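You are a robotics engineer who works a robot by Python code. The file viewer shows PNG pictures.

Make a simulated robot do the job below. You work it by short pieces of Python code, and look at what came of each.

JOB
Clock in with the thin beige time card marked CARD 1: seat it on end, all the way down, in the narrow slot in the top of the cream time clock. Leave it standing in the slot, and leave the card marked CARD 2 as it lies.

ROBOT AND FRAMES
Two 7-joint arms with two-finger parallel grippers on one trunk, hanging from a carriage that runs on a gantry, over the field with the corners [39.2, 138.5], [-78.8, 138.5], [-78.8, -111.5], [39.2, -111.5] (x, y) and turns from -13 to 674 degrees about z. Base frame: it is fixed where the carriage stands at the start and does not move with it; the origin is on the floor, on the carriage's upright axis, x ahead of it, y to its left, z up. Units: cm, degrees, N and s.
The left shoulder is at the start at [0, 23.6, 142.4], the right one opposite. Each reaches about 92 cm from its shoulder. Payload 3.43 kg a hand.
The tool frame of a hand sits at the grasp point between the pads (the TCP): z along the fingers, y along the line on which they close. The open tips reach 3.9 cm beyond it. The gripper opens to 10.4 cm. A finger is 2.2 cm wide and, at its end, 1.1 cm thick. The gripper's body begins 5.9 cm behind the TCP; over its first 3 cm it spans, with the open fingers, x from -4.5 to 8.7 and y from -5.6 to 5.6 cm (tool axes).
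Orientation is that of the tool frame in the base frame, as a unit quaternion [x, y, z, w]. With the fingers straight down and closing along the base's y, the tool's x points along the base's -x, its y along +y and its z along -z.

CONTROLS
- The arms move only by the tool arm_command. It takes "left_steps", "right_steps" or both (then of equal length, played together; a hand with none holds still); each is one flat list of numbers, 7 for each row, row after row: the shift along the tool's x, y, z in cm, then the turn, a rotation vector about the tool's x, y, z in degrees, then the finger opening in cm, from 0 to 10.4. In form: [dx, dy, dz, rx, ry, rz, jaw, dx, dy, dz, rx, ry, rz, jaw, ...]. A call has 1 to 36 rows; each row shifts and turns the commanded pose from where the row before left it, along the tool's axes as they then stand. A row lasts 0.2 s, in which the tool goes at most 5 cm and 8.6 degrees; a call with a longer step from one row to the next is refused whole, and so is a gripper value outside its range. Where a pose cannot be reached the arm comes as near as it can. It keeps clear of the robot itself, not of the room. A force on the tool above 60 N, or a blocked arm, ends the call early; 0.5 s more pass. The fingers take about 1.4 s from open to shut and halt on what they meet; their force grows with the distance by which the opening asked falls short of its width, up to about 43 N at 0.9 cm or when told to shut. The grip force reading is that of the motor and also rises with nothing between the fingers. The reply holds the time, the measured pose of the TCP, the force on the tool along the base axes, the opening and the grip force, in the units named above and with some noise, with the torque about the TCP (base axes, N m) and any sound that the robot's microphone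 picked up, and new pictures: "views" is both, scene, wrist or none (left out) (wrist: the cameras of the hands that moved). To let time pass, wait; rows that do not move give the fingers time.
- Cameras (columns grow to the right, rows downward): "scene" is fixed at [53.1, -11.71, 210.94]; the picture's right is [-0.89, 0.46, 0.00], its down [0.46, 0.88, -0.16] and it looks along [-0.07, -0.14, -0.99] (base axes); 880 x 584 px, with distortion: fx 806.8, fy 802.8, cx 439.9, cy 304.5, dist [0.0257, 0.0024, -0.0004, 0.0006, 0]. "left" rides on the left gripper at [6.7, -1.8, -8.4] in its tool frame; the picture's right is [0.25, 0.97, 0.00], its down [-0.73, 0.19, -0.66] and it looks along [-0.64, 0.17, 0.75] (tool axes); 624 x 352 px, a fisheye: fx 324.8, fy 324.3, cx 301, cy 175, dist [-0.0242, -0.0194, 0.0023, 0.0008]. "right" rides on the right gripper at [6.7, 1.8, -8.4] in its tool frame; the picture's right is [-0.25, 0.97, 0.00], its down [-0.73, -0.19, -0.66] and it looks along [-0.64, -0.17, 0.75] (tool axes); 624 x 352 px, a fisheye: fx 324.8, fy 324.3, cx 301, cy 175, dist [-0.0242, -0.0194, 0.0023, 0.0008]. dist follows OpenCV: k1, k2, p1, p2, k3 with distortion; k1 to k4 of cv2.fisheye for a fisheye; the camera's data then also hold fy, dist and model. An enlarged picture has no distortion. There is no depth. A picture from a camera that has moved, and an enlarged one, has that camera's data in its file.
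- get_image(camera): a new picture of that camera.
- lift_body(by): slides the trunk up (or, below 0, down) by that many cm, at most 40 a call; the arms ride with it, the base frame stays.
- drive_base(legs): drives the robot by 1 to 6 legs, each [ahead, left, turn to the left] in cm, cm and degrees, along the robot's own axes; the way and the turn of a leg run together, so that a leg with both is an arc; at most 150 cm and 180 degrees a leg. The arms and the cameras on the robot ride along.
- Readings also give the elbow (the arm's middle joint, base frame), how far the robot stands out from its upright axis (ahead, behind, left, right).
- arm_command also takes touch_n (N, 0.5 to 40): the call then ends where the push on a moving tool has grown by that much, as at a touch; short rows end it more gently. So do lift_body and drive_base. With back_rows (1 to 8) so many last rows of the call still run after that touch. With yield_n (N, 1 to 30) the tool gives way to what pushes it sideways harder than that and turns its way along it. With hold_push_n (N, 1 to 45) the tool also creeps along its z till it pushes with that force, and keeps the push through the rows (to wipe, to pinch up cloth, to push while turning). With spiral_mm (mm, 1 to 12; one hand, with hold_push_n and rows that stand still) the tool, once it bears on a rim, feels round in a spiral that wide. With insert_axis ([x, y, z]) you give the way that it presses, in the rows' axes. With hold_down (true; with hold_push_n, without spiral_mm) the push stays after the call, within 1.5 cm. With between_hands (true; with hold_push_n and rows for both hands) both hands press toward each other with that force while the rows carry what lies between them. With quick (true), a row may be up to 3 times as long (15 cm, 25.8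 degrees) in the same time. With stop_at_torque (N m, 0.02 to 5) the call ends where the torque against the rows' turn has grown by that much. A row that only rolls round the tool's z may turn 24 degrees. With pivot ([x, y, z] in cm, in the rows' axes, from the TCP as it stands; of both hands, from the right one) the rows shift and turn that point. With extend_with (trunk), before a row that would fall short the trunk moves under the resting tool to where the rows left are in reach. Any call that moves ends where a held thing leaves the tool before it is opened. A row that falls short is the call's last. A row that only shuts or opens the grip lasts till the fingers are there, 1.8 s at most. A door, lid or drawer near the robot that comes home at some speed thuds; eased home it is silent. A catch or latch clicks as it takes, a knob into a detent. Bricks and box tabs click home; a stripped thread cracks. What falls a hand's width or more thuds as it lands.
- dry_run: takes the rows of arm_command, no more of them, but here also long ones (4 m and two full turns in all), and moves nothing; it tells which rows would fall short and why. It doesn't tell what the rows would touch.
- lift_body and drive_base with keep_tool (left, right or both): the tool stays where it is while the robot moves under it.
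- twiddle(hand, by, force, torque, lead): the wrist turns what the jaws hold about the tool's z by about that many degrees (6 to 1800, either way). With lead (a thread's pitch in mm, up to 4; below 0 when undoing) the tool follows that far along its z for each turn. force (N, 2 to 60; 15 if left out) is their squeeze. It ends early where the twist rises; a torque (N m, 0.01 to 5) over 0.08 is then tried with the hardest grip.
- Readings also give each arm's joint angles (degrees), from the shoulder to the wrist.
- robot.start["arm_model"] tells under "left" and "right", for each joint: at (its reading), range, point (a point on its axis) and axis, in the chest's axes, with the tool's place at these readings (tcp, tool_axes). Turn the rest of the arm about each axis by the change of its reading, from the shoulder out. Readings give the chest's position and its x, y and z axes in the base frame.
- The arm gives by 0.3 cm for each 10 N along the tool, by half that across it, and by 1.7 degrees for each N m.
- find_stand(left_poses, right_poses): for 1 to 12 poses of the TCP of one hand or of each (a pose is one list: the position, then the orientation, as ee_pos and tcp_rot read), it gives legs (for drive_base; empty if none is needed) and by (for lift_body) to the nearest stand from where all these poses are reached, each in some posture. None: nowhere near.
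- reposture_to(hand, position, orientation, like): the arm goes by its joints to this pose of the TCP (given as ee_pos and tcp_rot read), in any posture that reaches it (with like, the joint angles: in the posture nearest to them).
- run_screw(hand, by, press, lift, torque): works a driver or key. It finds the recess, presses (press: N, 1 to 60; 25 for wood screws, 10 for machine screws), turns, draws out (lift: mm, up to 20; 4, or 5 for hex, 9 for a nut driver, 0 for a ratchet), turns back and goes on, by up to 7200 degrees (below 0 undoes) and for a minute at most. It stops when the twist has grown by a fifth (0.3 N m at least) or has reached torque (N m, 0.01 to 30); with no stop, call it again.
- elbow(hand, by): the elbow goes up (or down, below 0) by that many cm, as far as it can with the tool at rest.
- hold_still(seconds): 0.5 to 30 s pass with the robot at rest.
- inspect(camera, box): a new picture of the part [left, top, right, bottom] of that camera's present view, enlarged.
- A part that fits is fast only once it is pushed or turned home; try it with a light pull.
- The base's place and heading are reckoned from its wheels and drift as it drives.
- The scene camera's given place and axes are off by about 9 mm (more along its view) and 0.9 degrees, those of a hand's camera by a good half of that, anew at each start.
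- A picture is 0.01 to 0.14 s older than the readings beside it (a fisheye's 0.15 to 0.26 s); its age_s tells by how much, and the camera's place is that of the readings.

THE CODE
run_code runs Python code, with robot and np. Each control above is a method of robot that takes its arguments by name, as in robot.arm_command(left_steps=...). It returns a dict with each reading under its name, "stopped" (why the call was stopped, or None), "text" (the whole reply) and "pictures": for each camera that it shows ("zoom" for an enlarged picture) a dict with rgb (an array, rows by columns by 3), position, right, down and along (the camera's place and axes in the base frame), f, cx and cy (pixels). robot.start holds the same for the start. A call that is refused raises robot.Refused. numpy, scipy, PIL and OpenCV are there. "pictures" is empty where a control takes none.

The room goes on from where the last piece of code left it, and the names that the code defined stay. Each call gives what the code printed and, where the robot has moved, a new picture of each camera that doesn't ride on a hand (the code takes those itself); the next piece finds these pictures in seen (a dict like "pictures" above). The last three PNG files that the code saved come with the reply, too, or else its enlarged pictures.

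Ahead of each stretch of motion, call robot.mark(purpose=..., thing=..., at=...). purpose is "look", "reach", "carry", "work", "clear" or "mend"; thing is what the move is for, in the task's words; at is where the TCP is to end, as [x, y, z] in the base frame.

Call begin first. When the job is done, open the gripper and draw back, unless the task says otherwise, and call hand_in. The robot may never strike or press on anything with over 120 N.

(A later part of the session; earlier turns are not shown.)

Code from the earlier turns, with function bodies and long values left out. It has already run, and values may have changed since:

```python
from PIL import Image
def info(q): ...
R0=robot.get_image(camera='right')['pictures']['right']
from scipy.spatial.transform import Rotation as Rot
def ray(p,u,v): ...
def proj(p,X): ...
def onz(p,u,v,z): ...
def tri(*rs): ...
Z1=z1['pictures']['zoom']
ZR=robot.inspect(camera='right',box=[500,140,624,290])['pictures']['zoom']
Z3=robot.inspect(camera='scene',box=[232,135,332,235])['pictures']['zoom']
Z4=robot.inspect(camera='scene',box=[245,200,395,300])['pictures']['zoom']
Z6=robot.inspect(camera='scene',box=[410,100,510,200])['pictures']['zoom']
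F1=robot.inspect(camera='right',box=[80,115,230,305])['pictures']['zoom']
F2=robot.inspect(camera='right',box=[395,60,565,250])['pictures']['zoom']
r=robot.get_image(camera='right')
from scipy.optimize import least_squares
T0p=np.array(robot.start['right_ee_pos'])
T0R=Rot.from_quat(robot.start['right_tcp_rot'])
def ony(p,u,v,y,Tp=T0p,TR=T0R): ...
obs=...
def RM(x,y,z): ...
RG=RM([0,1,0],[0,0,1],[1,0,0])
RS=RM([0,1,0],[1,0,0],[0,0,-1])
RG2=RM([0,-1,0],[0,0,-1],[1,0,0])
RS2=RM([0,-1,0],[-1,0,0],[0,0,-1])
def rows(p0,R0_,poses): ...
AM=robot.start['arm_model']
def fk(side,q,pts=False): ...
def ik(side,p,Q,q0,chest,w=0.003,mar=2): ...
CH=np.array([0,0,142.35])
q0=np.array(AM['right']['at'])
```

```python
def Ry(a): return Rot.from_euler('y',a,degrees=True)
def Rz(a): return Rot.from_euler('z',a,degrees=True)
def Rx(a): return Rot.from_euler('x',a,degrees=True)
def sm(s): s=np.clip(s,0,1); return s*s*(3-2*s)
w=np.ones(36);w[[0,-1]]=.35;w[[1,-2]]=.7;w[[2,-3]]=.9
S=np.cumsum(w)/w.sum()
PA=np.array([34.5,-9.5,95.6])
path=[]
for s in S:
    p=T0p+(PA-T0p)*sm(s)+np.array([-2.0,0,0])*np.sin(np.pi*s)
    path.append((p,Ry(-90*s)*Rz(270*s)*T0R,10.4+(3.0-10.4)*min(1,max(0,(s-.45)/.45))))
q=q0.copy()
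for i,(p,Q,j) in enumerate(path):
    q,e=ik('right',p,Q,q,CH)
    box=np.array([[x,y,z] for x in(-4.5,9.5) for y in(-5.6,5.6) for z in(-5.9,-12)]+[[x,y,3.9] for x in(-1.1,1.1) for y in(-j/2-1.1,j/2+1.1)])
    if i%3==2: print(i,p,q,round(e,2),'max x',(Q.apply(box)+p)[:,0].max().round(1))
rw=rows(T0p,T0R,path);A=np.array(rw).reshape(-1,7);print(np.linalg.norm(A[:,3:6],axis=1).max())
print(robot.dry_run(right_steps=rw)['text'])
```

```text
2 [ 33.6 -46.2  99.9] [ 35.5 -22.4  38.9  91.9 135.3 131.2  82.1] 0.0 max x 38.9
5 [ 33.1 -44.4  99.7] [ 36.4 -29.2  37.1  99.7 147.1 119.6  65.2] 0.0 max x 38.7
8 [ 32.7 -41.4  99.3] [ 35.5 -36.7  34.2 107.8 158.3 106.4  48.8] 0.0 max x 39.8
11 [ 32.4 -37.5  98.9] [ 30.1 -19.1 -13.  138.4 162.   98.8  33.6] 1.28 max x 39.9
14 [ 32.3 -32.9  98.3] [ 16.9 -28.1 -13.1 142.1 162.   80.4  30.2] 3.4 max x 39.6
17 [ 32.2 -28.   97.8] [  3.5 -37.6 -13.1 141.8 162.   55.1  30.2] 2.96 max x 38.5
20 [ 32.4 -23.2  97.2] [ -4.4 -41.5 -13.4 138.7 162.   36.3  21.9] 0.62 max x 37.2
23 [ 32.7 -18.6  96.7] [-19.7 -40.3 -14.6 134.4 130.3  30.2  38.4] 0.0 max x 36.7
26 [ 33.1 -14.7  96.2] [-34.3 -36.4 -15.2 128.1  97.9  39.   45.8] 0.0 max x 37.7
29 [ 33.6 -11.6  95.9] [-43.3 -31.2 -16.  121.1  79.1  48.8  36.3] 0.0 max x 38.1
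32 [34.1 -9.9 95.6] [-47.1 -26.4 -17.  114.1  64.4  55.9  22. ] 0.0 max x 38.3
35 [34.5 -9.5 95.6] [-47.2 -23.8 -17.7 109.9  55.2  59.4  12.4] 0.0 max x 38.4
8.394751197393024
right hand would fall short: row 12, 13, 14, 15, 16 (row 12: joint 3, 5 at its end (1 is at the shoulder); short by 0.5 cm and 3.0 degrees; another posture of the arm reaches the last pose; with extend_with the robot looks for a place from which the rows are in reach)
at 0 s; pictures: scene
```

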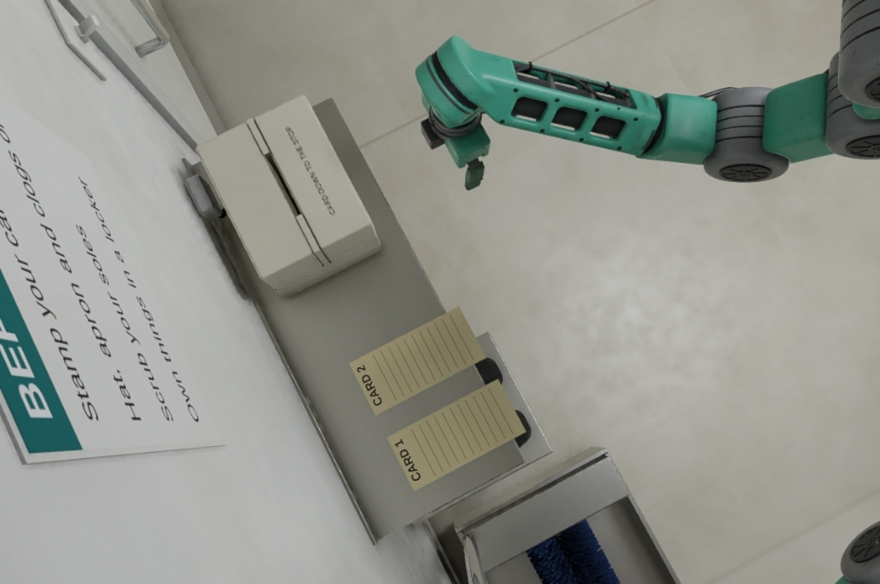

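```python
def resample(fn,n,wpos=1/4.0,wrot=1/8.0,ease=True):
    ss=np.linspace(0,1,600);P=[fn(s) for s in ss]
    d=[np.hypot(np.linalg.norm(P[i+1][0]-P[i][0])*wpos,np.degrees((P[i][1].inv()*P[i+1][1]).magnitude())*wrot) for i in range(len(ss)-1)]
    c=np.r_[0,np.cumsum(d)];c/=c[-1]
    w=np.ones(n)
    if ease: w[[0,-1]]=.4;w[[1,-2]]=.8
    return [fn(s) for s in np.interp(np.cumsum(w)/w.sum(),c,ss)]
def f1(s):
    u=1-(1-s)**1.8
    p=T0p+(PA-T0p)*np.array([s,u,sm(s)])+np.array([-1.5,0,0])*np.sin(np.pi*s)
    return (p,Ry(-90*s**1.25)*Rz(270*s)*T0R,10.4+(3.0-10.4)*min(1,max(0,(s-.45)/.45)))
path=resample(f1,36,wpos=0.05)
q=q0.copy()
for i,(p,Q,j) in enumerate(path):
    q,e=ik('right',p,Q,q,CH)
    box=np.array([[x,y,z] for x in(-4.5,9.5) for y in(-5.6,5.6) for z in(-5.9,-12)]+[[x,y,3.9] for x in(-1.1,1.1) for y in(-j/2-1.1,j/2+1.1)])
    if i%3==2: print(i,p,q,round(e,2),'max x',(Q.apply(box)+p)[:,0].max().round(1),round(j,1))
rw=rows(T0p,T0R,path);A=np.array(rw).reshape(-1,7);print(np.linalg.norm(A[:,3:6],axis=1).max(),np.linalg.norm(A[:,:3],axis=1).max())
print(robot.dry_run(right_steps=rw)['text'])
# rest of the job in my own model
PB=np.array([41.8,-9.5,95.5]);q,e=ik('right',PB,RG,q,CH);print(q,e)
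for lift in (10,12):
  qq=q.copy()
  for s in np.linspace(0,1,13):
    p=PB+[0,0,lift];p=p+(np.array([58.2,-48.6,134])-p)*np.array([s**2,s,1-(1-s)**2]);Q=Ry(90*s)*RG
    qq,e=ik('right',p,Q,qq,CH+[0,0,lift]);print(p,qq,round(e,2),p+Q.apply([0,0,20.3]))
```

```text
2 [ 33.7 -42.3  99.9] [ 29.8 -25.7  40.   94.  132.  133.9  83.1] 0.0 max x 39.4 10.4
5 [ 33.4 -36.8  99.6] [ 23.7 -34.   38.  103.5 140.6 123.5  72.1] 0.0 max x 39.5 10.4
8 [ 33.1 -31.9  99.3] [ 16.8 -41.2  34.7 111.7 148.9 110.   62.2] 0.0 max x 40.1 10.4
11 [ 32.9 -27.4  98.8] [  8.8 -47.1  30.7 117.8 155.   94.6  53. ] 0.0 max x 40.2 10.4
14 [ 32.8 -23.4  98.3] [ -0.5 -51.4  26.8 121.5 157.5  78.5  44.9] 0.0 max x 40.1 10.4
17 [ 32.7 -19.9  97.7] [-10.9 -53.9  23.4 122.4 154.5  63.5  39.3] 0.0 max x 38.9 9.5
20 [ 32.9 -16.8  97.2] [-21.5 -54.3  20.7 120.9 143.9  52.   37.4] 0.0 max x 37.6 8.0
23 [ 33.1 -14.3  96.6] [-31.3 -52.6  18.  117.6 125.9  46.2  38. ] 0.0 max x 37.1 6.6
26 [ 33.4 -12.2  96.2] [-39.1 -49.3  15.3 113.  104.8  46.1  37. ] 0.0 max x 38.0 5.2
29 [ 33.8 -10.7  95.9] [-44.4 -45.3  13.1 107.2  84.8  49.7  31.6] 0.0 max x 38.3 3.8
32 [34.2 -9.8 95.6] [-47.  -40.9  11.  100.6  66.8  55.1  22.1] 0.0 max x 38.4 3.0
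35 [34.5 -9.5 95.6] [-47.2 -37.6   9.5  95.5  54.4  59.8  13.5] 0.0 max x 38.4 3.0
8.302231376094802 1.9254355583632794
every row is in reach
[-34.7 -28.8   9.9  89.3  52.3  45.6  20.1] 0.0010952491536958858
[ 41.8  -9.5 105.5] [-34.7 -28.8   9.9  89.3  52.3  45.6  20.1] 0.0 [ 62.1  -9.5 105.5]
[ 41.9 -12.8 110.1] [-27.7 -41.4  20.6  99.7  76.8  31.9   1.5] 0.0 [ 62.  -12.8 107.4]
[ 42.3 -16.  114.2] [-19.4 -58.1  43.1  99.3 111.3  24.5 -30.2] 0.01 [ 61.9 -16.  109. ]
[ 42.8 -19.3 118. ] [-10.6 -64.   51.5 104.4 149.7  30.7 -73.4] 0.01 [ 61.6 -19.3 110.2]
[ 43.6 -22.5 121.3] [  -2.6  -43.4   27.6  123.8  162.    56.1 -101.6] 0.05 [ 61.2 -22.5 111.2]
[ 44.6 -25.8 124.3] [   4.5  -36.3   31.3  123.2  162.    77.7 -116.3] 0.0 [ 60.8 -25.8 111.9]
[ 45.9 -29.1 126.9] [  10.1  -29.6   39.6  115.9  157.4   97.7 -128. ] 0.0 [ 60.3 -29.1 112.5]
[ 47.4 -32.3 129.1] [  14.2  -21.8   47.4  105.   150.4  115.2 -139. ] 0.0 [ 59.7 -32.3 112.9]
[ 49.1 -35.6 130.8] [  17.3  -13.2   54.3   91.1  142.   129.6 -149.9] 0.0 [ 59.2 -35.6 113.3]
[ 51.  -38.8 132.2] [  19.6   -3.6   59.6   74.8  133.3  140.7 -160.1] 0.0 [ 58.8 -38.8 113.5]
[ 53.2 -42.1 133.2] [  21.2    8.1   61.8   57.   125.5  148.2 -168.7] 0.0 [ 58.4 -42.1 113.6]
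[ 55.6 -45.3 133.8] [  22.4   21.6   64.9   32.4  124.2  146.4 -170. ] 0.0 [ 58.2 -45.3 113.7]
[ 58.2 -48.6 134. ] [  23.3   42.9   52.    15.8  123.3  143.7 -170. ] 0.0 [ 58.2 -48.6 113.7]
[ 41.8  -9.5 107.5] [-34.7 -28.8   9.9  89.3  52.3  45.6  20.1] 0.0 [ 62.1  -9.5 107.5]
[ 41.9 -12.8 111.7] [-27.7 -41.   20.1  99.4  76.   31.9   2.3] 0.0 [ 62.  -12.8 109.1]
[ 42.3 -16.  115.6] [-19.4 -57.3  42.2  98.7 109.9  24.2 -28.5] 0.01 [ 61.9 -16.  110.3]
[ 42.8 -19.3 119.1] [-10.6 -64.   51.8 102.8 149.   29.3 -71.8] 0.01 [ 61.6 -19.3 111.3]
[ 43.6 -22.5 122.2] [  -2.6  -38.8   19.3  126.9  162.    55.5 -101.2] 0.08 [ 61.2 -22.5 112.1]
[ 44.6 -25.8 125. ] [   4.5  -28.8   17.6  129.3  162.    77.6 -116.3] 0.01 [ 60.8 -25.8 112.6]
[ 45.9 -29.1 127.4] [  10.1  -21.7   24.6  123.3  157.3   98.  -128.1] 0.0 [ 60.3 -29.1 113. ]
[ 47.4 -32.3 129.4] [  14.2  -13.6   31.3  113.7  149.9  116.2 -139.5] 0.0 [ 59.7 -32.3 113.3]
[ 49.1 -35.6 131.1] [  17.3   -5.5   37.5  101.3  140.9  131.5 -150.9] 0.0 [ 59.2 -35.6 113.5]
[ 51.  -38.8 132.3] [  19.6    2.7   43.2   86.2  131.3  143.5 -162. ] 0.0 [ 58.8 -38.8 113.6]
[ 53.2 -42.1 133.3] [  21.2   10.8   50.4   66.5  124.1  150.  -170. ] 0.0 [ 58.4 -42.1 113.7]
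[ 55.6 -45.3 133.8] [  22.4   20.8   59.1   39.   124.2  146.4 -170. ] 0.0 [ 58.2 -45.3 113.7]
[ 58.2 -48.6 134. ] [  23.3   40.8   48.3   21.6  123.3  143.7 -170. ] 0.0 [ 58.2 -48.6 113.7]
at 0 s; pictures: scene
```

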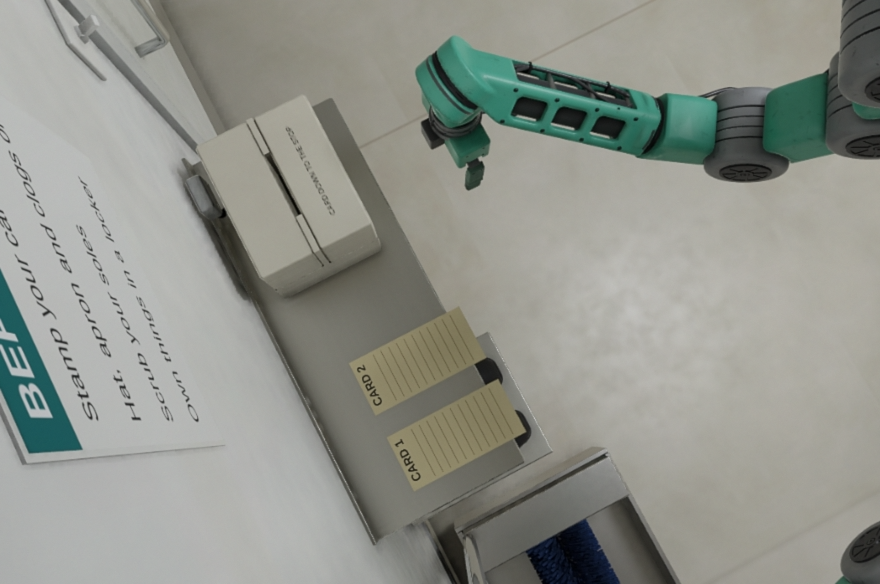

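```python
np.set_printoptions(precision=2,suppress=True,linewidth=150)
robot.mark(purpose='reach',thing='time card marked CARD 1',at=[41.8,-9.5,95.5])
r1=robot.arm_command(right_steps=rw,views='both');print(r1['text'])
cp,cR=path[-1][0],path[-1][1]
R1=r1['pictures']['right'];print(info(R1))
Image.fromarray(R1['rgb']).resize((1248,704),Image.LANCZOS).save('R1.png')
```

```text
time_s: 7.7
left_ee_pos: [51.2, 37.74, 100.04]
left_tcp_rot: [0.0, 1.0, 0.0, 0.0]
left_contact_force: [0.4, -0.7, -0.6]
left_torque: [-0.02, -0.01, -0.03]
left_gripper_width: 10.42
left_gripper_force: 0.1
left_joint angles: [15.5, 18.4, 9.1, 78.9, 129.5, 135.2, 114.0]
left_elbow: [15.5, 28.0, 114.42]
right_ee_pos: [34.46, -9.4, 95.73]
right_tcp_rot: [0.502, 0.498, 0.501, 0.5]
right_contact_force: [0.1, 0.0, 0.3]
right_torque: [0.0, 0.01, -0.03]
right_gripper_width: 2.94
right_gripper_force: 0.1
right_joint angles: [-47.6, -37.5, 9.6, 95.5, 54.6, 60.3, 13.2]
right_elbow: [-9.36, -34.04, 113.61]
right joints allow a turn about the tool's z of: [160.0, -190.0]
trunk travel left (down, up): [-51.7, 12.3]
robot x, y, heading: [-0.01, -0.21, -0.0]
stands out: [57.3, 17.4, 44.3, 42.0]
chest position: [-0.02, 0.08, 142.33]
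chest axes: [[1.0, 0.0, 0.0], [0.0, 1.0, 0.0], [0.0, 0.0, 1.0]]
{'position': [26.23, -2.64, 97.42], 'right': [-0.0022, -0.2558, 0.9667], 'down': [-0.6584, -0.7273, -0.1939], 'along': [0.7527, -0.637, -0.1668], 'f': 324.8, 'cx': 301.0, 'cy': 175.0, 'fy': 324.3, 'dist': [-0.0242, -0.0194, 0.0023, 0.0008], 'model': 'fisheye', 'age_s': 0.221}
at 8 s; pictures: scene, R1.png
```

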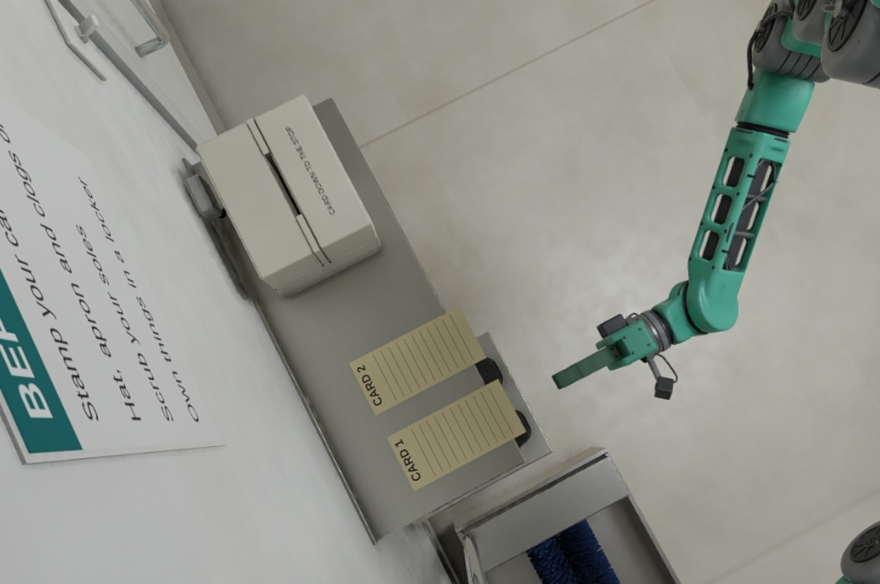

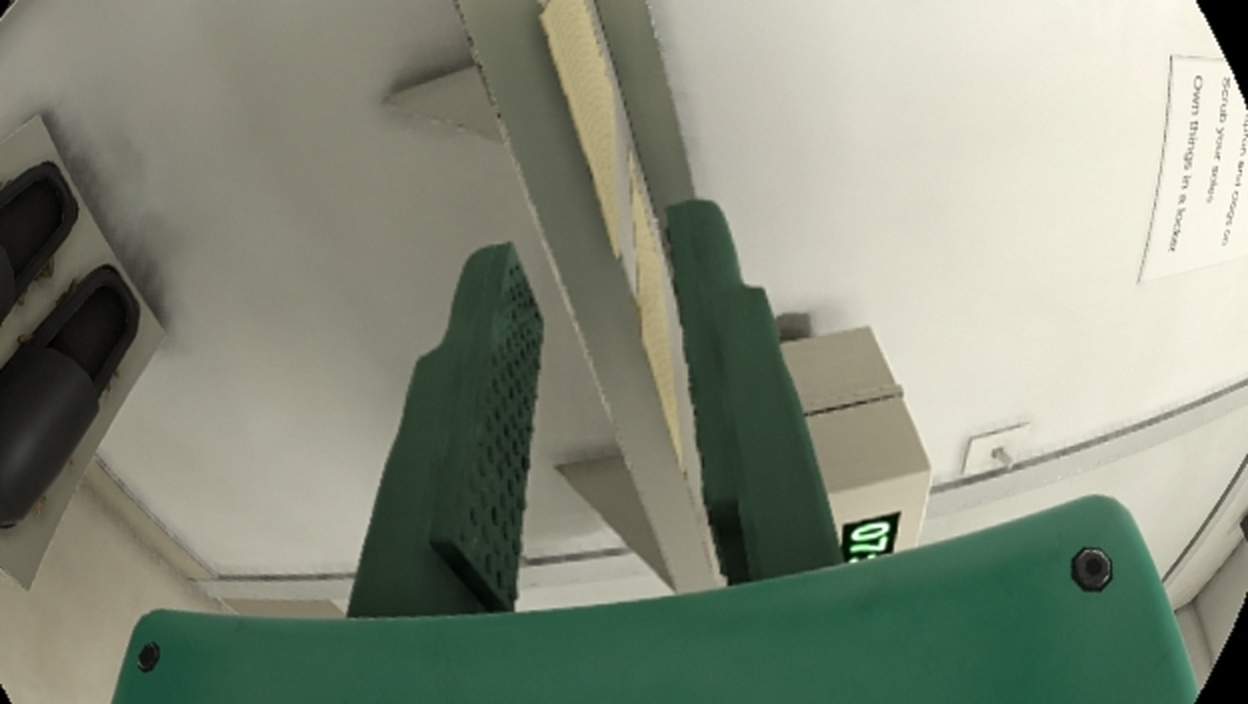

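```python
G1=robot.inspect(camera='right',box=[225,0,385,160])['pictures']['zoom'];print(info(G1))
G2=robot.inspect(camera='right',box=[370,150,490,270])['pictures']['zoom'];print(info(G2))
G3=robot.inspect(camera='scene',box=[470,350,620,450])['pictures']['zoom'];print(info(G3))
```

```text
{'position': [26.23, -2.64, 97.42], 'right': [-0.0022, -0.2558, 0.9667], 'down': [-0.6584, -0.7273, -0.1939], 'along': [0.7527, -0.637, -0.1668], 'f': 1081.0, 'cx': 295.6, 'cy': 674.1, 'age_s': 0.221}
{'position': [26.23, -2.64, 97.42], 'right': [-0.0022, -0.2558, 0.9667], 'down': [-0.6584, -0.7273, -0.1939], 'along': [0.7527, -0.637, -0.1668], 'f': 1305.3, 'cx': -282.4, 'cy': 141.5, 'age_s': 0.221}
{'position': [53.1, -11.71, 210.94], 'right': [-0.8867, 0.4623, 0.0], 'down': [0.4567, 0.8759, -0.1559], 'along': [-0.0721, -0.1382, -0.9878], 'f': 4657.9, 'cx': -165.8, 'cy': -263.6, 'age_s': 0.054}
at 8 s; pictures: 032_zoom.png, 033_zoom.png, 034_zoom.png
```

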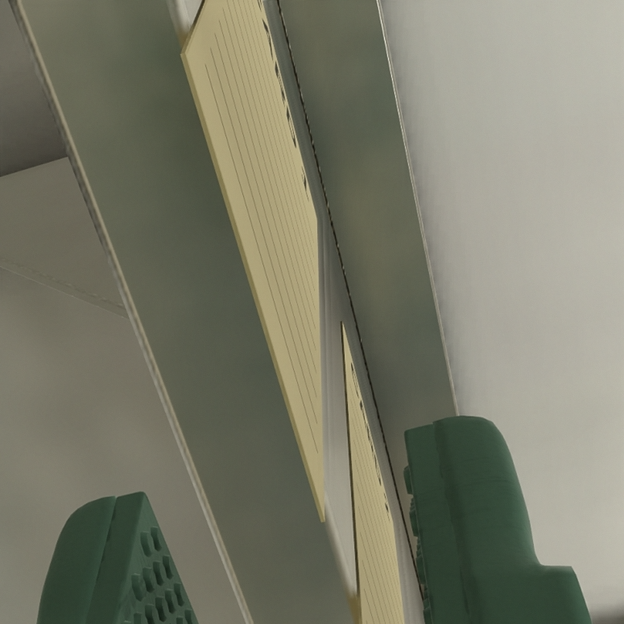

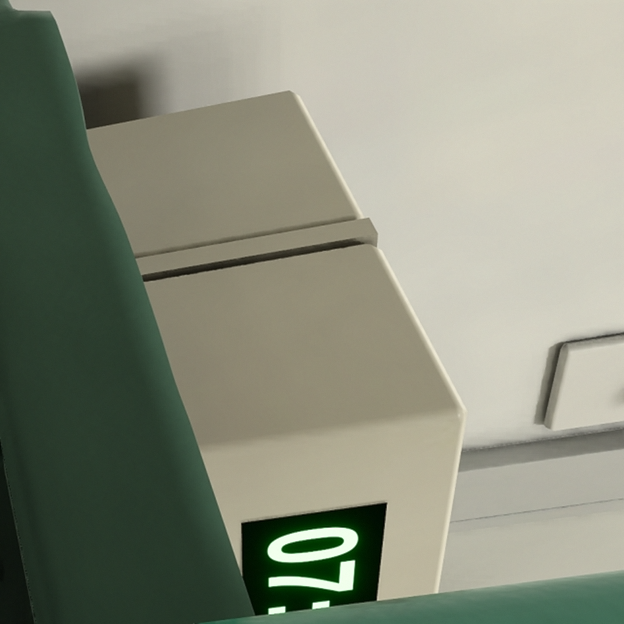

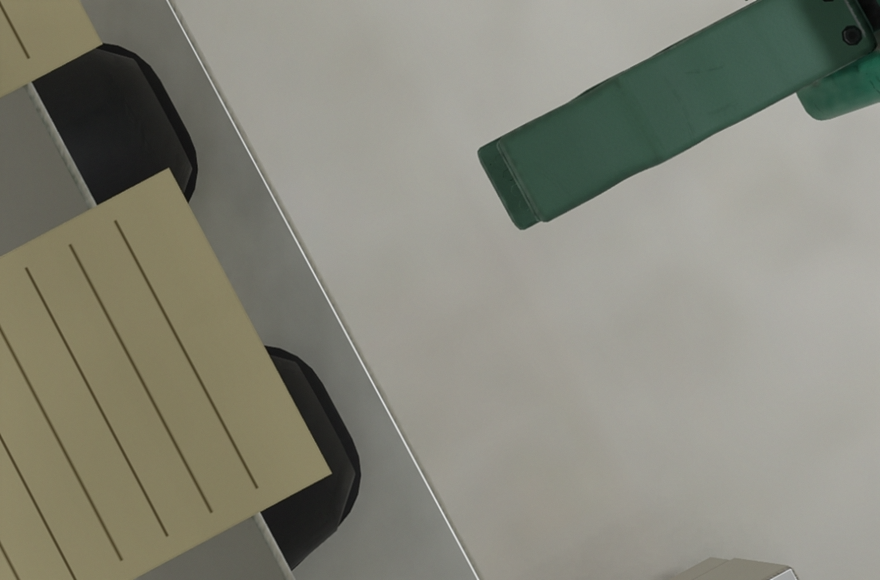

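```python
G4=robot.inspect(camera='right',box=[190,110,390,310])['pictures']['zoom'];print(info(G4))
G5=robot.inspect(camera='scene',box=[375,370,555,500])['pictures']['zoom'];print(info(G5))
```

```text
{'position': [26.23, -2.64, 97.42], 'right': [-0.0022, -0.2558, 0.9667], 'down': [-0.6584, -0.7273, -0.1939], 'along': [0.7527, -0.637, -0.1668], 'f': 911.1, 'cx': 349.1, 'cy': 196.0, 'age_s': 0.221}
{'position': [53.1, -11.71, 210.94], 'right': [-0.8867, 0.4623, 0.0], 'down': [0.4567, 0.8759, -0.1559], 'along': [-0.0721, -0.1382, -0.9878], 'f': 3588.6, 'cx': 328.3, 'cy': -292.6, 'age_s': 0.054}
at 8 s; pictures: 035_zoom.png, 036_zoom.png
```

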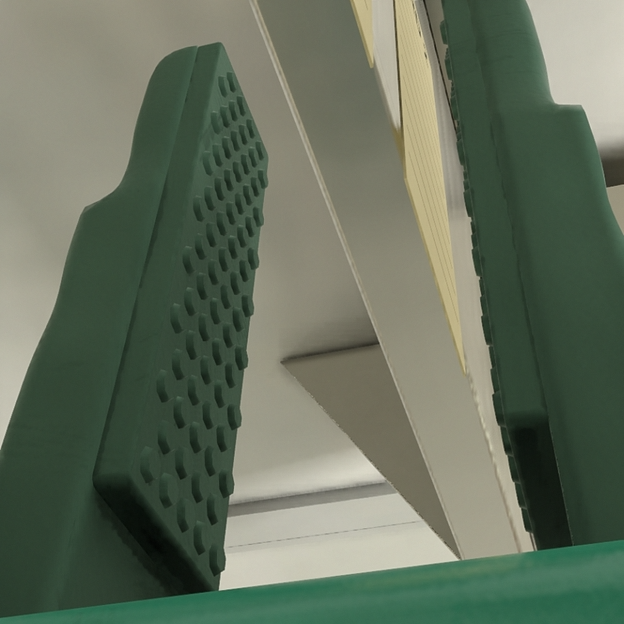

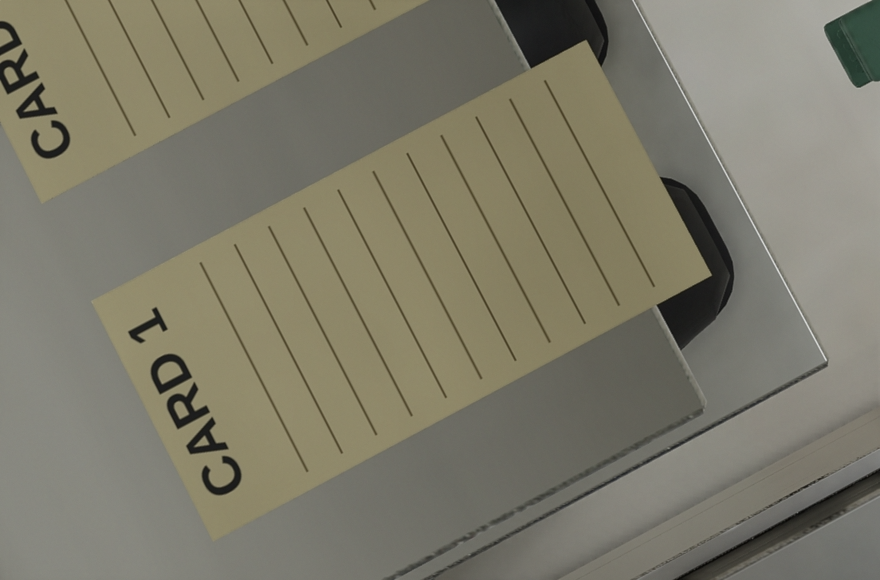

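```python
def camR(p): 
    return Rot.from_matrix(np.array([p['right'],p['down'],p['along']]).T)
MR=T0R.inv()*camR(R0); Mp=np.array([6.7,1.8,-8.4])
print((Rot.from_quat(r1['right_tcp_rot']).inv()*camR(R1)).as_matrix().T.round(4).tolist(), MR.as_matrix().T.round(4).tolist())
al=np.array([-0.6365,-0.1665,0.753]);al/=np.linalg.norm(al);ri=np.cross(al,[0,0,1.]);ri/=np.linalg.norm(ri);MR=Rot.from_matrix(np.array([ri,np.cross(al,ri),al]).T);print(MR.as_matrix().T.round(4).tolist())
def toolof(p):
    Q=camR(p)*MR.inv();return np.array(p['position'])-Q.apply(Mp),Q
def corr(p,c):
    R=camR(p);M=(R*Rot.from_rotvec(np.radians(c[3:]))).as_matrix();q=dict(p)
    q['position']=np.array(p['position'])+R.apply(c[:3]);q['right'],q['down'],q['along']=M.T;return q
TT0=toolof(R0);TT1=toolof(R1);print(TT0[0],TT1[0])
# params: name:(init,sigma)
PAR={**{f's{i}':(0,s) for i,s in enumerate([.5,.5,1.0,.55,.55,.55])},**{f'h{i}':(0,s) for i,s in enumerate([.3,.3,.4,.33,.33,.33])},
 'zc':(95,5),'x1':(44,5),'y1':(-9.5,5),'a1':(0,3),'x2':(44,5),'y2':(-21.5,5),'a2':(0,3),'L':(18,.5),'W':(8.5,.3),
 'tip0':(3.9,.05),'plen':(6.8,.3),'pw':(1.1,.05),'g0':(5.23,.04),'tip1':(4.5,2),'g1':(1.5,.06),
 'xs':(58,5),'ws':(.8,.3),'zt':(111,5),'ya':(-39,5),'yb':(-44,5),'yc':(-53,5),'as':(0,1.5),'xe':(46,5)}
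def card(P,n,a,b): return np.array([P[f'x{n}'],P[f'y{n}'],P['zc']])+Rz(P[f'a{n}']).apply([a*P['L'],b*P['W']/2,0])
def pad(P,T,k,s): return T[0]+T[1].apply([s[0]*P['pw'],s[1]*P[f'g{k}'],P[f'tip{k}']-(1-s[2])*P['plen']])
def slot(P,sx,yn,dz=0): 
    ym=(P['yb']+P['yc'])/2
    return np.array([P['xs'],ym,P['zt']+dz])+Rz(P['as']).apply([sx*P['ws']/2,P[yn]-ym,0])
OBS=[]
def add(p,uv,fn,sg=1.5,nm=''): OBS.append((p,np.array(uv,float),fn,sg,nm))
for p,uv,s in obs: add(p,uv,lambda P,s=s:pad(P,TT0,0,s),3,'pad0')
for p,uv,s in [(G4,(222,41),(1,-1,1)),(G4,(268,156),(-1,-1,1)),(G4,(128,476),(1,-1,0)),(G4,(503,417),(1,1,0)),(G1,(145,490),(1,-1,1)),(G1,(404,430),(1,1,1)),(G3,(476,150),(-1,-1,1)),(G3,(520,232),(1,-1,1))]:
    add(p,uv,lambda P,s=s:pad(P,TT1,1,s),3,'pad1')
add(Z6,(483,530),lambda P:TT0[0]+TT0[1].apply([-1.1,6.2,3.8]),6,'f0');add(Z6,(561,491),lambda P:TT0[0]+TT0[1].apply([1.1,6.2,3.8]),6,'f0')
for p,uv,n,a,b in [(G5,(91,301),1,1,-1),(G5,(213,541),1,1,1),(G5,(712,274),1,0,1),(G5,(586.5,39.5),1,0,-1),(G5,(42,203),2,1,1),
  (G3,(169.5,168),1,0,-1),(G3,(332,473),1,0,1),(G3,(102,44),2,0,1),(Z1,(174,193),2,1,-1),(Z1,(464,43),2,0,-1),
  (ZR,(283,190),2,0,-1),(ZR,(597,143),2,0,1),(ZR,(368,397),1,1,-1),(ZR,(291,405),2,1,1),
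  (G1,(186,53),1,0,1),(G1,(325.5,520),1,0,-1),(G1,(317,217),1,1,-1),(G1,(343,321),2,1,1),(G4,(407,178),2,0,1),(G4,(467,374),2,0,-1)]:
    add(p,uv,lambda P,n=n,a=a,b=b:card(P,n,a,b),1.5,f'card{n}')
for p,uv,sx,yn in [(Z3,(336,115),1,'yc'),(Z3,(367,99),-1,'yc'),(Z3,(552,459),-1,'yb'),(Z3,(520,475),1,'yb'),(Z4,(407,305),1,'ya'),(Z4,(438,289),-1,'ya'),(G2,(370,218),1,'ya'),(G2,(378,234),-1,'ya')]:
    add(p,uv,lambda P,sx=sx,yn=yn:slot(P,sx,yn),1.5,'slot')
def cc(P,p): 
    k='s' if abs(p['position'][2]-210.94)<.01 else 'h'
    return corr(p,np.array([P[f'{k}{i}'] for i in range(6)]))
def solve(verbose=True):
    N=list(PAR);x0=np.array([PAR[k][0] for k in N],float);sg=np.array([PAR[k][1] for k in N])
    def f(x):
        P=dict(zip(N,x))
        return np.concatenate([(proj(cc(P,p),fn(P))[0]-uv)/s for p,uv,fn,s,_ in OBS]+[(x-x0)/sg])
    s=least_squares(f,x0,loss='soft_l1');C=np.linalg.inv(s.jac.T@s.jac);P=dict(zip(N,s.x))
    print({k:(round(float(P[k]),2),round(float(np.sqrt(C[i,i])),2)) for i,k in enumerate(N)})
    if verbose: print([(o[4],(s.fun[2*i:2*i+2]*o[3]).round(1).tolist()) for i,o in enumerate(OBS)])
    return P
P=solve()
for uv in [(31,82),(97,203),(261,513),(295,578)]: print('edge',onz(cc(P,G3),*uv,P['zc']-.2))
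```

```text
[[-0.2509, 0.968, -0.0005], [-0.7302, -0.1896, -0.6564], [-0.6355, -0.1644, 0.7544]] [[-0.254, 0.9672, -0.0011], [-0.729, -0.1922, -0.6569], [-0.6356, -0.1661, 0.754]]
[[-0.2531, 0.9674, -0.0], [-0.7285, -0.1906, -0.658], [-0.6365, -0.1665, 0.7531]]
[ 33.82 -46.54  99.87] [34.63 -9.34 95.62]
{'s0': (-0.15, 0.48), 's1': (0.26, 0.44), 's2': (-1.22, 0.3), 's3': (-0.57, 0.22), 's4': (-0.6, 0.23), 's5': (0.34, 0.14), 'h0': (0.07, 0.02), 'h1': (-0.14, 0.05), 'h2': (-0.51, 0.06), 'h3': (0.36, 0.13), 'h4': (-0.49, 0.09), 'h5': (0.02, 0.1), 'zc': (95.03, 0.03), 'x1': (44.24, 0.07), 'y1': (-9.45, 0.04), 'a1': (-0.12, 0.15), 'x2': (44.22, 0.05), 'y2': (-21.49, 0.05), 'a2': (-0.18, 0.16), 'L': (18.08, 0.05), 'W': (8.5, 0.03), 'tip0': (3.83, 0.06), 'plen': (6.95, 0.05), 'pw': (1.09, 0.02), 'g0': (5.31, 0.04), 'tip1': (2.48, 0.06), 'g1': (1.57, 0.02), 'xs': (58.14, 0.09), 'ws': (0.78, 0.03), 'zt': (111.04, 0.07), 'ya': (-38.61, 0.1), 'yb': (-43.93, 0.11), 'yc': (-53.37, 0.14), 'as': (-0.14, 0.19), 'xe': (46.0, 5.0)}
[('pad0', [-0.7, 0.0]), ('pad0', [1.9, -0.0]), ('pad0', [4.1, -2.9]), ('pad0', [0.3, 1.7]), ('pad0', [0.8, -0.4]), ('pad0', [1.8, -1.5]), ('pad0', [-0.4, -0.5]), ('pad0', [-0.7, 1.0]), ('pad1', [-0.8, -1.1]), ('pad1', [1.7, 1.2]), ('pad1', [-0.4, -0.6]), ('pad1', [-1.0, 2.1]), ('pad1', [-1.1, -1.1]), ('pad1', [-0.6, -2.2]), ('pad1', [0.9, 2.9]), ('pad1', [-1.2, -2.3]), ('f0', [4.4, -3.1]), ('f0', [2.1, -3.0]), ('card1', [0.7, 0.5]), ('card1', [0.1, -0.1]), ('card1', [-0.3, 0.5]), ('card1', [-0.1, 0.4]), ('card2', [-0.6, 0.1]), ('card1', [-0.2, 0.0]), ('card1', [-0.2, -0.5]), ('card2', [0.3, -0.6]), ('card2', [0.4, 0.5]), ('card2', [-0.3, 0.0]), ('card2', [0.2, 2.7]), ('card2', [0.6, -0.3]), ('card1', [0.5, -0.5]), ('card2', [-2.3, -0.5]), ('card1', [0.6, -0.2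]), ('card1', [-0.1, 0.1]), ('card1', [-0.6, 1.2]), ('card2', [-1.1, -0.6]), ('card2', [0.4, -0.5]), ('card2', [-0.7, 2.2]), ('slot', [-0.0, -0.2]), ('slot', [0.1, 0.2]), ('slot', [-0.4, 0.1]), ('slot', [0.1, 0.0]), ('slot', [-0.2, -0.0]), ('slot', [0.4, -0.1]), ('slot', [-0.3, 0.0]), ('slot', [0.3, -0.1])]
edge [ 46.26 -17.23  94.83]
edge [ 46.23 -13.78  94.83]
edge [46.26 -5.13 94.83]
edge [46.28 -3.35 94.83]
at 8 s; pictures: none, as the robot has not moved
```

```python
def go(path,**kw):
    global cp,cR
    r=robot.arm_command(right_steps=rows(cp,cR,path),**kw)
    cp,cR=np.array(path[-1][0],float),path[-1][1]
    print('\n'.join(l for l in r['text'].split('\n') if not l.startswith(('left','chest axes','stands'))));print('stopped',r['stopped'])
    return r
PB=np.array([43.62,-9.58,95.05])
p0=cp.copy();path=[]
for s in sm(np.linspace(0,1,9)[1:]):
    u=min(1,s/0.65)
    path.append((p0+(PB-p0)*np.array([s,u,u]),RG,1.5))
robot.mark(purpose='reach',thing='time card marked CARD 1',at=PB.tolist())
r2=go(path,views='wrist',touch_n=4)
R2=r2['pictures']['right'];TT2=toolof(R2);print(TT2[0],(TT2[1]*RG.inv()).as_rotvec(degrees=True))
H1=robot.inspect(camera='right',box=[230,60,400,230])['pictures']['zoom']
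H2=robot.inspect(camera='scene',box=[470,350,620,450])['pictures']['zoom']
```

```text
time_s: 11.8
right_ee_pos: [43.61, -9.56, 95.19]
right_tcp_rot: [0.501, 0.498, 0.5, 0.5]
right_contact_force: [0.5, 0.9, 0.5]
right_torque: [-0.02, -0.02, 0.01]
right_gripper_width: 1.42
right_gripper_force: 0.0
right_joint angles: [-32.5, -26.1, 10.0, 86.5, 50.9, 43.6, 22.4]
right_elbow: [-6.65, -27.66, 111.18]
right joints allow a turn about the tool's z of: [150.0, -200.0]
trunk travel left (down, up): [-51.7, 12.3]
robot x, y, heading: [-0.01, -0.21, -0.0]
chest position: [-0.02, 0.08, 142.33]
stopped None
[43.62 -9.51 95.02] [ 0.19 -0.13 -0.07]
at 12 s; pictures: scene, 038_zoom.png, 039_zoom.png
```

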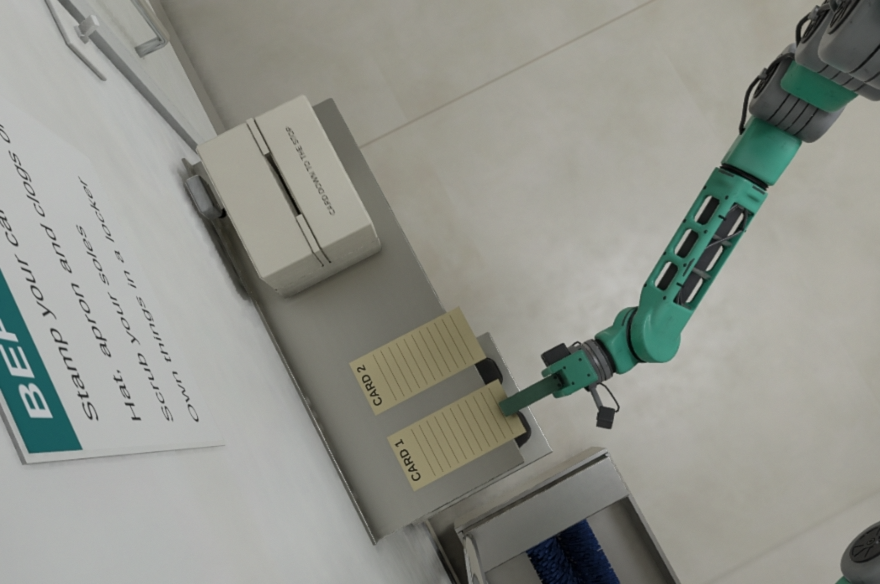

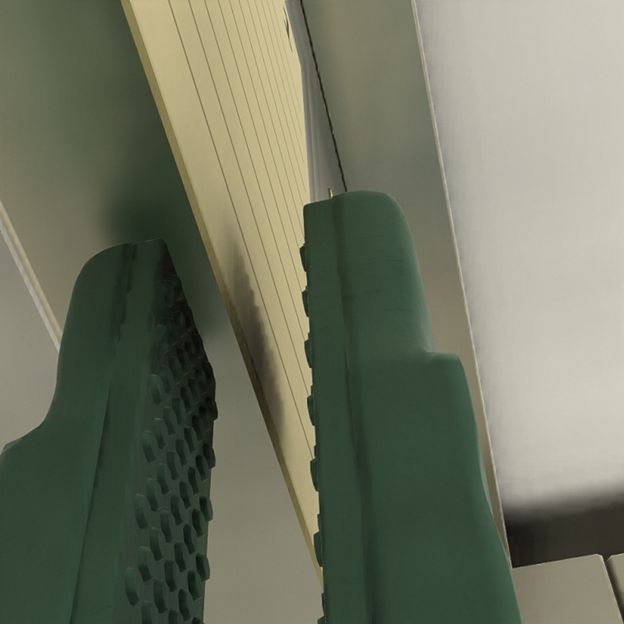

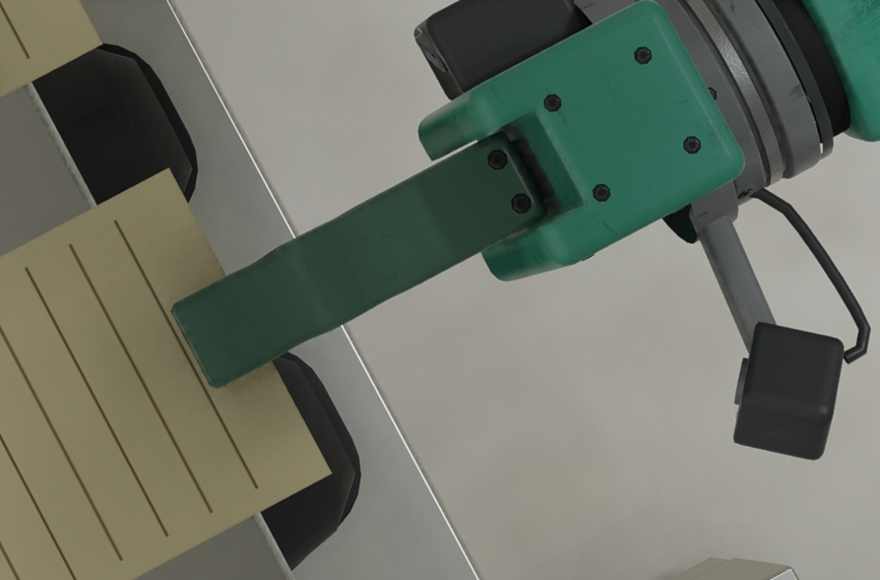

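```python
PAR.update({'tip2':(2.2,1),'g2':(.8,.1)})
for p,uv,s in [(H1,(163,238),(1,-1,1)),(H1,(215,374),(-1,-1,1)),(H1,(303,205),(1,1,1)),(H2,(169,307),(-1,1,1)),(H2,(214,390),(1,1,1))]:
    add(p,uv,lambda P,s=s:pad(P,TT2,2,s),3,'pad2')
P=solve(False)
def onx(p,u,v,x):
    o,d=ray(p,u,v); return o+d*(x-o[0])/d[0]
for uv in [(121,0),(130,0),(224,300),(231,300),(306,540),(311,540)]:
    X=onx(cc(P,H1),*uv,P['x1']);print(X,TT2[1].inv().apply(X-TT2[0]))
print(pad(P,TT2,2,(0,-1,1)))
```

```text
{'s0': (-0.09, 0.46), 's1': (0.24, 0.44), 's2': (-1.16, 0.3), 's3': (-0.58, 0.22), 's4': (-0.62, 0.23), 's5': (0.33, 0.13), 'h0': (0.08, 0.02), 'h1': (-0.15, 0.05), 'h2': (-0.52, 0.06), 'h3': (0.35, 0.12), 'h4': (-0.49, 0.09), 'h5': (0.01, 0.1), 'zc': (95.04, 0.03), 'x1': (44.22, 0.06), 'y1': (-9.44, 0.03), 'a1': (-0.12, 0.15), 'x2': (44.21, 0.05), 'y2': (-21.48, 0.04), 'a2': (-0.17, 0.16), 'L': (18.07, 0.05), 'W': (8.5, 0.03), 'tip0': (3.83, 0.06), 'plen': (6.95, 0.05), 'pw': (1.08, 0.02), 'g0': (5.32, 0.03), 'tip1': (2.49, 0.06), 'g1': (1.57, 0.02), 'xs': (58.12, 0.09), 'ws': (0.78, 0.03), 'zt': (111.05, 0.07), 'ya': (-38.58, 0.1), 'yb': (-43.9, 0.11), 'yc': (-53.34, 0.14), 'as': (-0.12, 0.19), 'xe': (46.0, 5.0), 'tip2': (2.25, 0.07), 'g2': (0.82, 0.02)}
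[44.22 -5.3  95.  ] [ 4.22 -0.03  0.6 ]
[44.22 -5.31 95.08] [4.2  0.04 0.6 ]
[44.22 -8.41 94.99] [ 1.11 -0.03  0.61]
[44.22 -8.42 95.06] [1.09 0.03 0.61]
[ 44.22 -12.04  94.97] [-2.53 -0.04  0.61]
[ 44.22 -12.06  95.03] [-2.55  0.01  0.61]
[45.87 -9.51 94.2 ]
at 12 s; pictures: none, as the robot has not moved
```

```python
r3=go([(PB+[0.18,0,0],RG,0.0),(PB+[0.18,0,0],RG,0.0),(PB+[0.18,0,0],RG,0.0)],views='wrist')
I1=robot.inspect(camera='right',box=[200,0,430,230])['pictures']['zoom']
I2=robot.inspect(camera='scene',box=[330,290,630,500])['pictures']['zoom']
```

```text
time_s: 12.6
right_ee_pos: [43.72, -9.5, 95.19]
right_tcp_rot: [0.501, 0.498, 0.5, 0.5]
right_contact_force: [0.0, -0.4, -0.2]
right_mean force: [-0.1, 0.11, 0.08]
right_torque: [-0.01, 0.01, 0.02]
right_gripper_width: 0.09
right_gripper_force: 8.6
right_joint angles: [-32.4, -25.9, 10.0, 86.4, 51.0, 43.5, 22.4]
right_elbow: [-6.54, -27.73, 111.29]
right joints allow a turn about the tool's z of: [150.0, -200.0]
trunk travel left (down, up): [-51.7, 12.3]
robot x, y, heading: [-0.01, -0.21, -0.0]
chest position: [-0.02, 0.08, 142.33]
stopped None
at 13 s; pictures: scene, 042_zoom.png, 043_zoom.png
```

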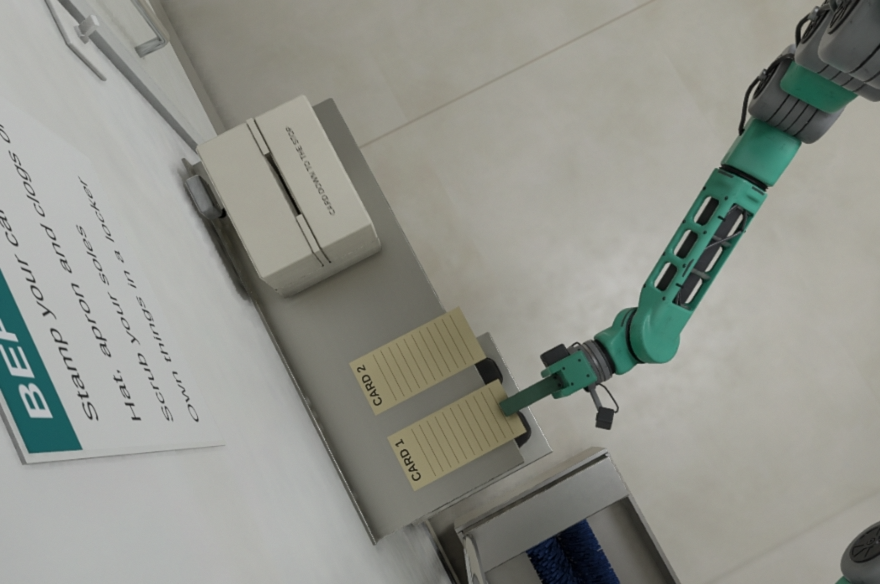

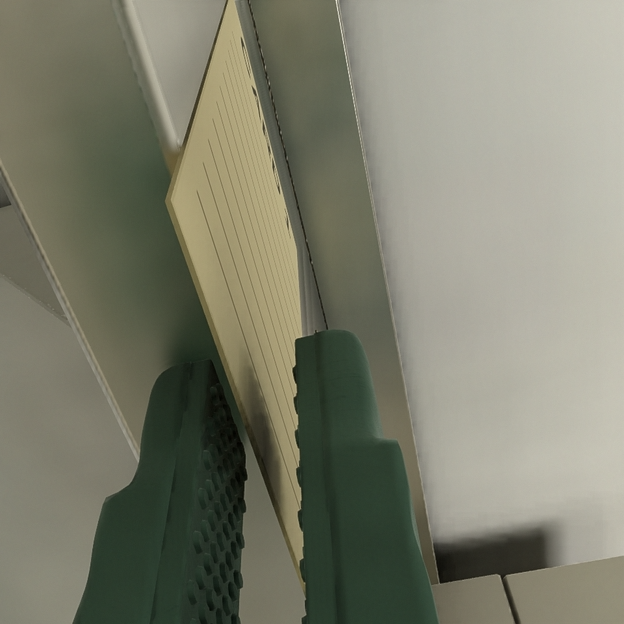

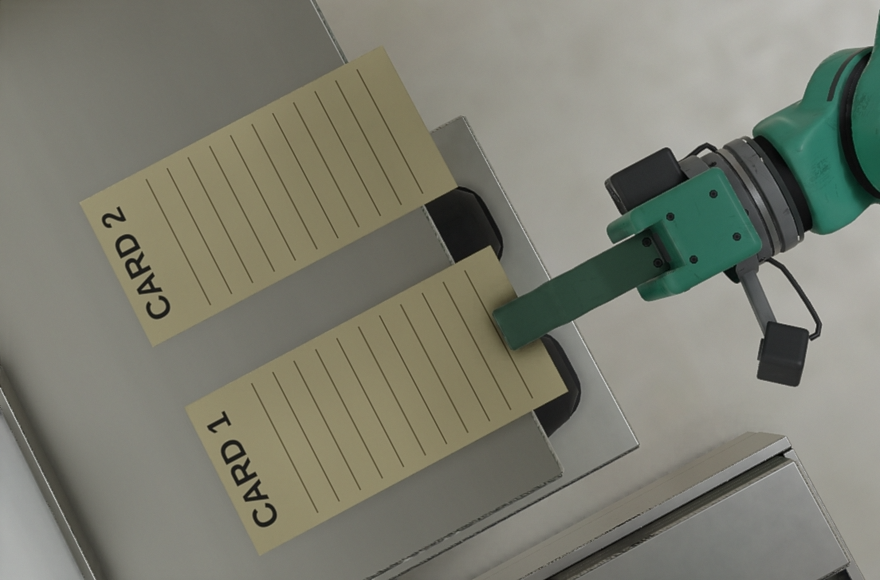

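```python
def show(r): print('\n'.join(l for l in r['text'].split('\n') if not l.startswith(('left_t','left_g','left_j','left_el','chest axes','stands'))));print('stopped',r['stopped'])
h=robot.hold_still(seconds=0.5);print(h['right_gripper_width'],h['right_gripper_force'],h['right_contact_force'])
if h['right_gripper_force']>20:
    robot.mark(purpose='carry',thing='time card marked CARD 1',at=[58.1,-48.6,120.6])
    r4=robot.lift_body(by=12);show(r4);cp=cp+[0,0,12]
J1=robot.inspect(camera='right',box=[200,0,430,230])['pictures']['zoom']
J2=robot.inspect(camera='scene',box=[330,290,660,510])['pictures']['zoom']
J3=robot.inspect(camera='right',box=[320,160,450,290])['pictures']['zoom']
```

```text
0.09 38.2 [-0.3, -0.4, -0.1]
time_s: 15.3
left_ee_pos: [51.2, 37.78, 111.99]
left_contact_force: [-0.8, -0.4, 0.2]
right_ee_pos: [43.73, -9.61, 107.08]
right_tcp_rot: [0.501, 0.498, 0.5, 0.5]
right_contact_force: [0.6, 0.1, 0.3]
right_torque: [-0.02, -0.01, 0.0]
right_gripper_width: 0.09
right_gripper_force: 37.9
right_joint angles: [-32.4, -25.2, 8.5, 87.4, 51.3, 43.4, 22.1]
right_elbow: [-6.75, -27.84, 123.2]
the left wrist leant on something, up to 29 N
trunk travel left (down, up): [-63.7, 0.3]
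robot x, y, heading: [-0.01, -0.21, -0.0]
chest position: [0.07, 0.05, 154.26]
stopped None
at 15 s; pictures: scene, 047_zoom.png, 048_zoom.png, 049_zoom.png
```

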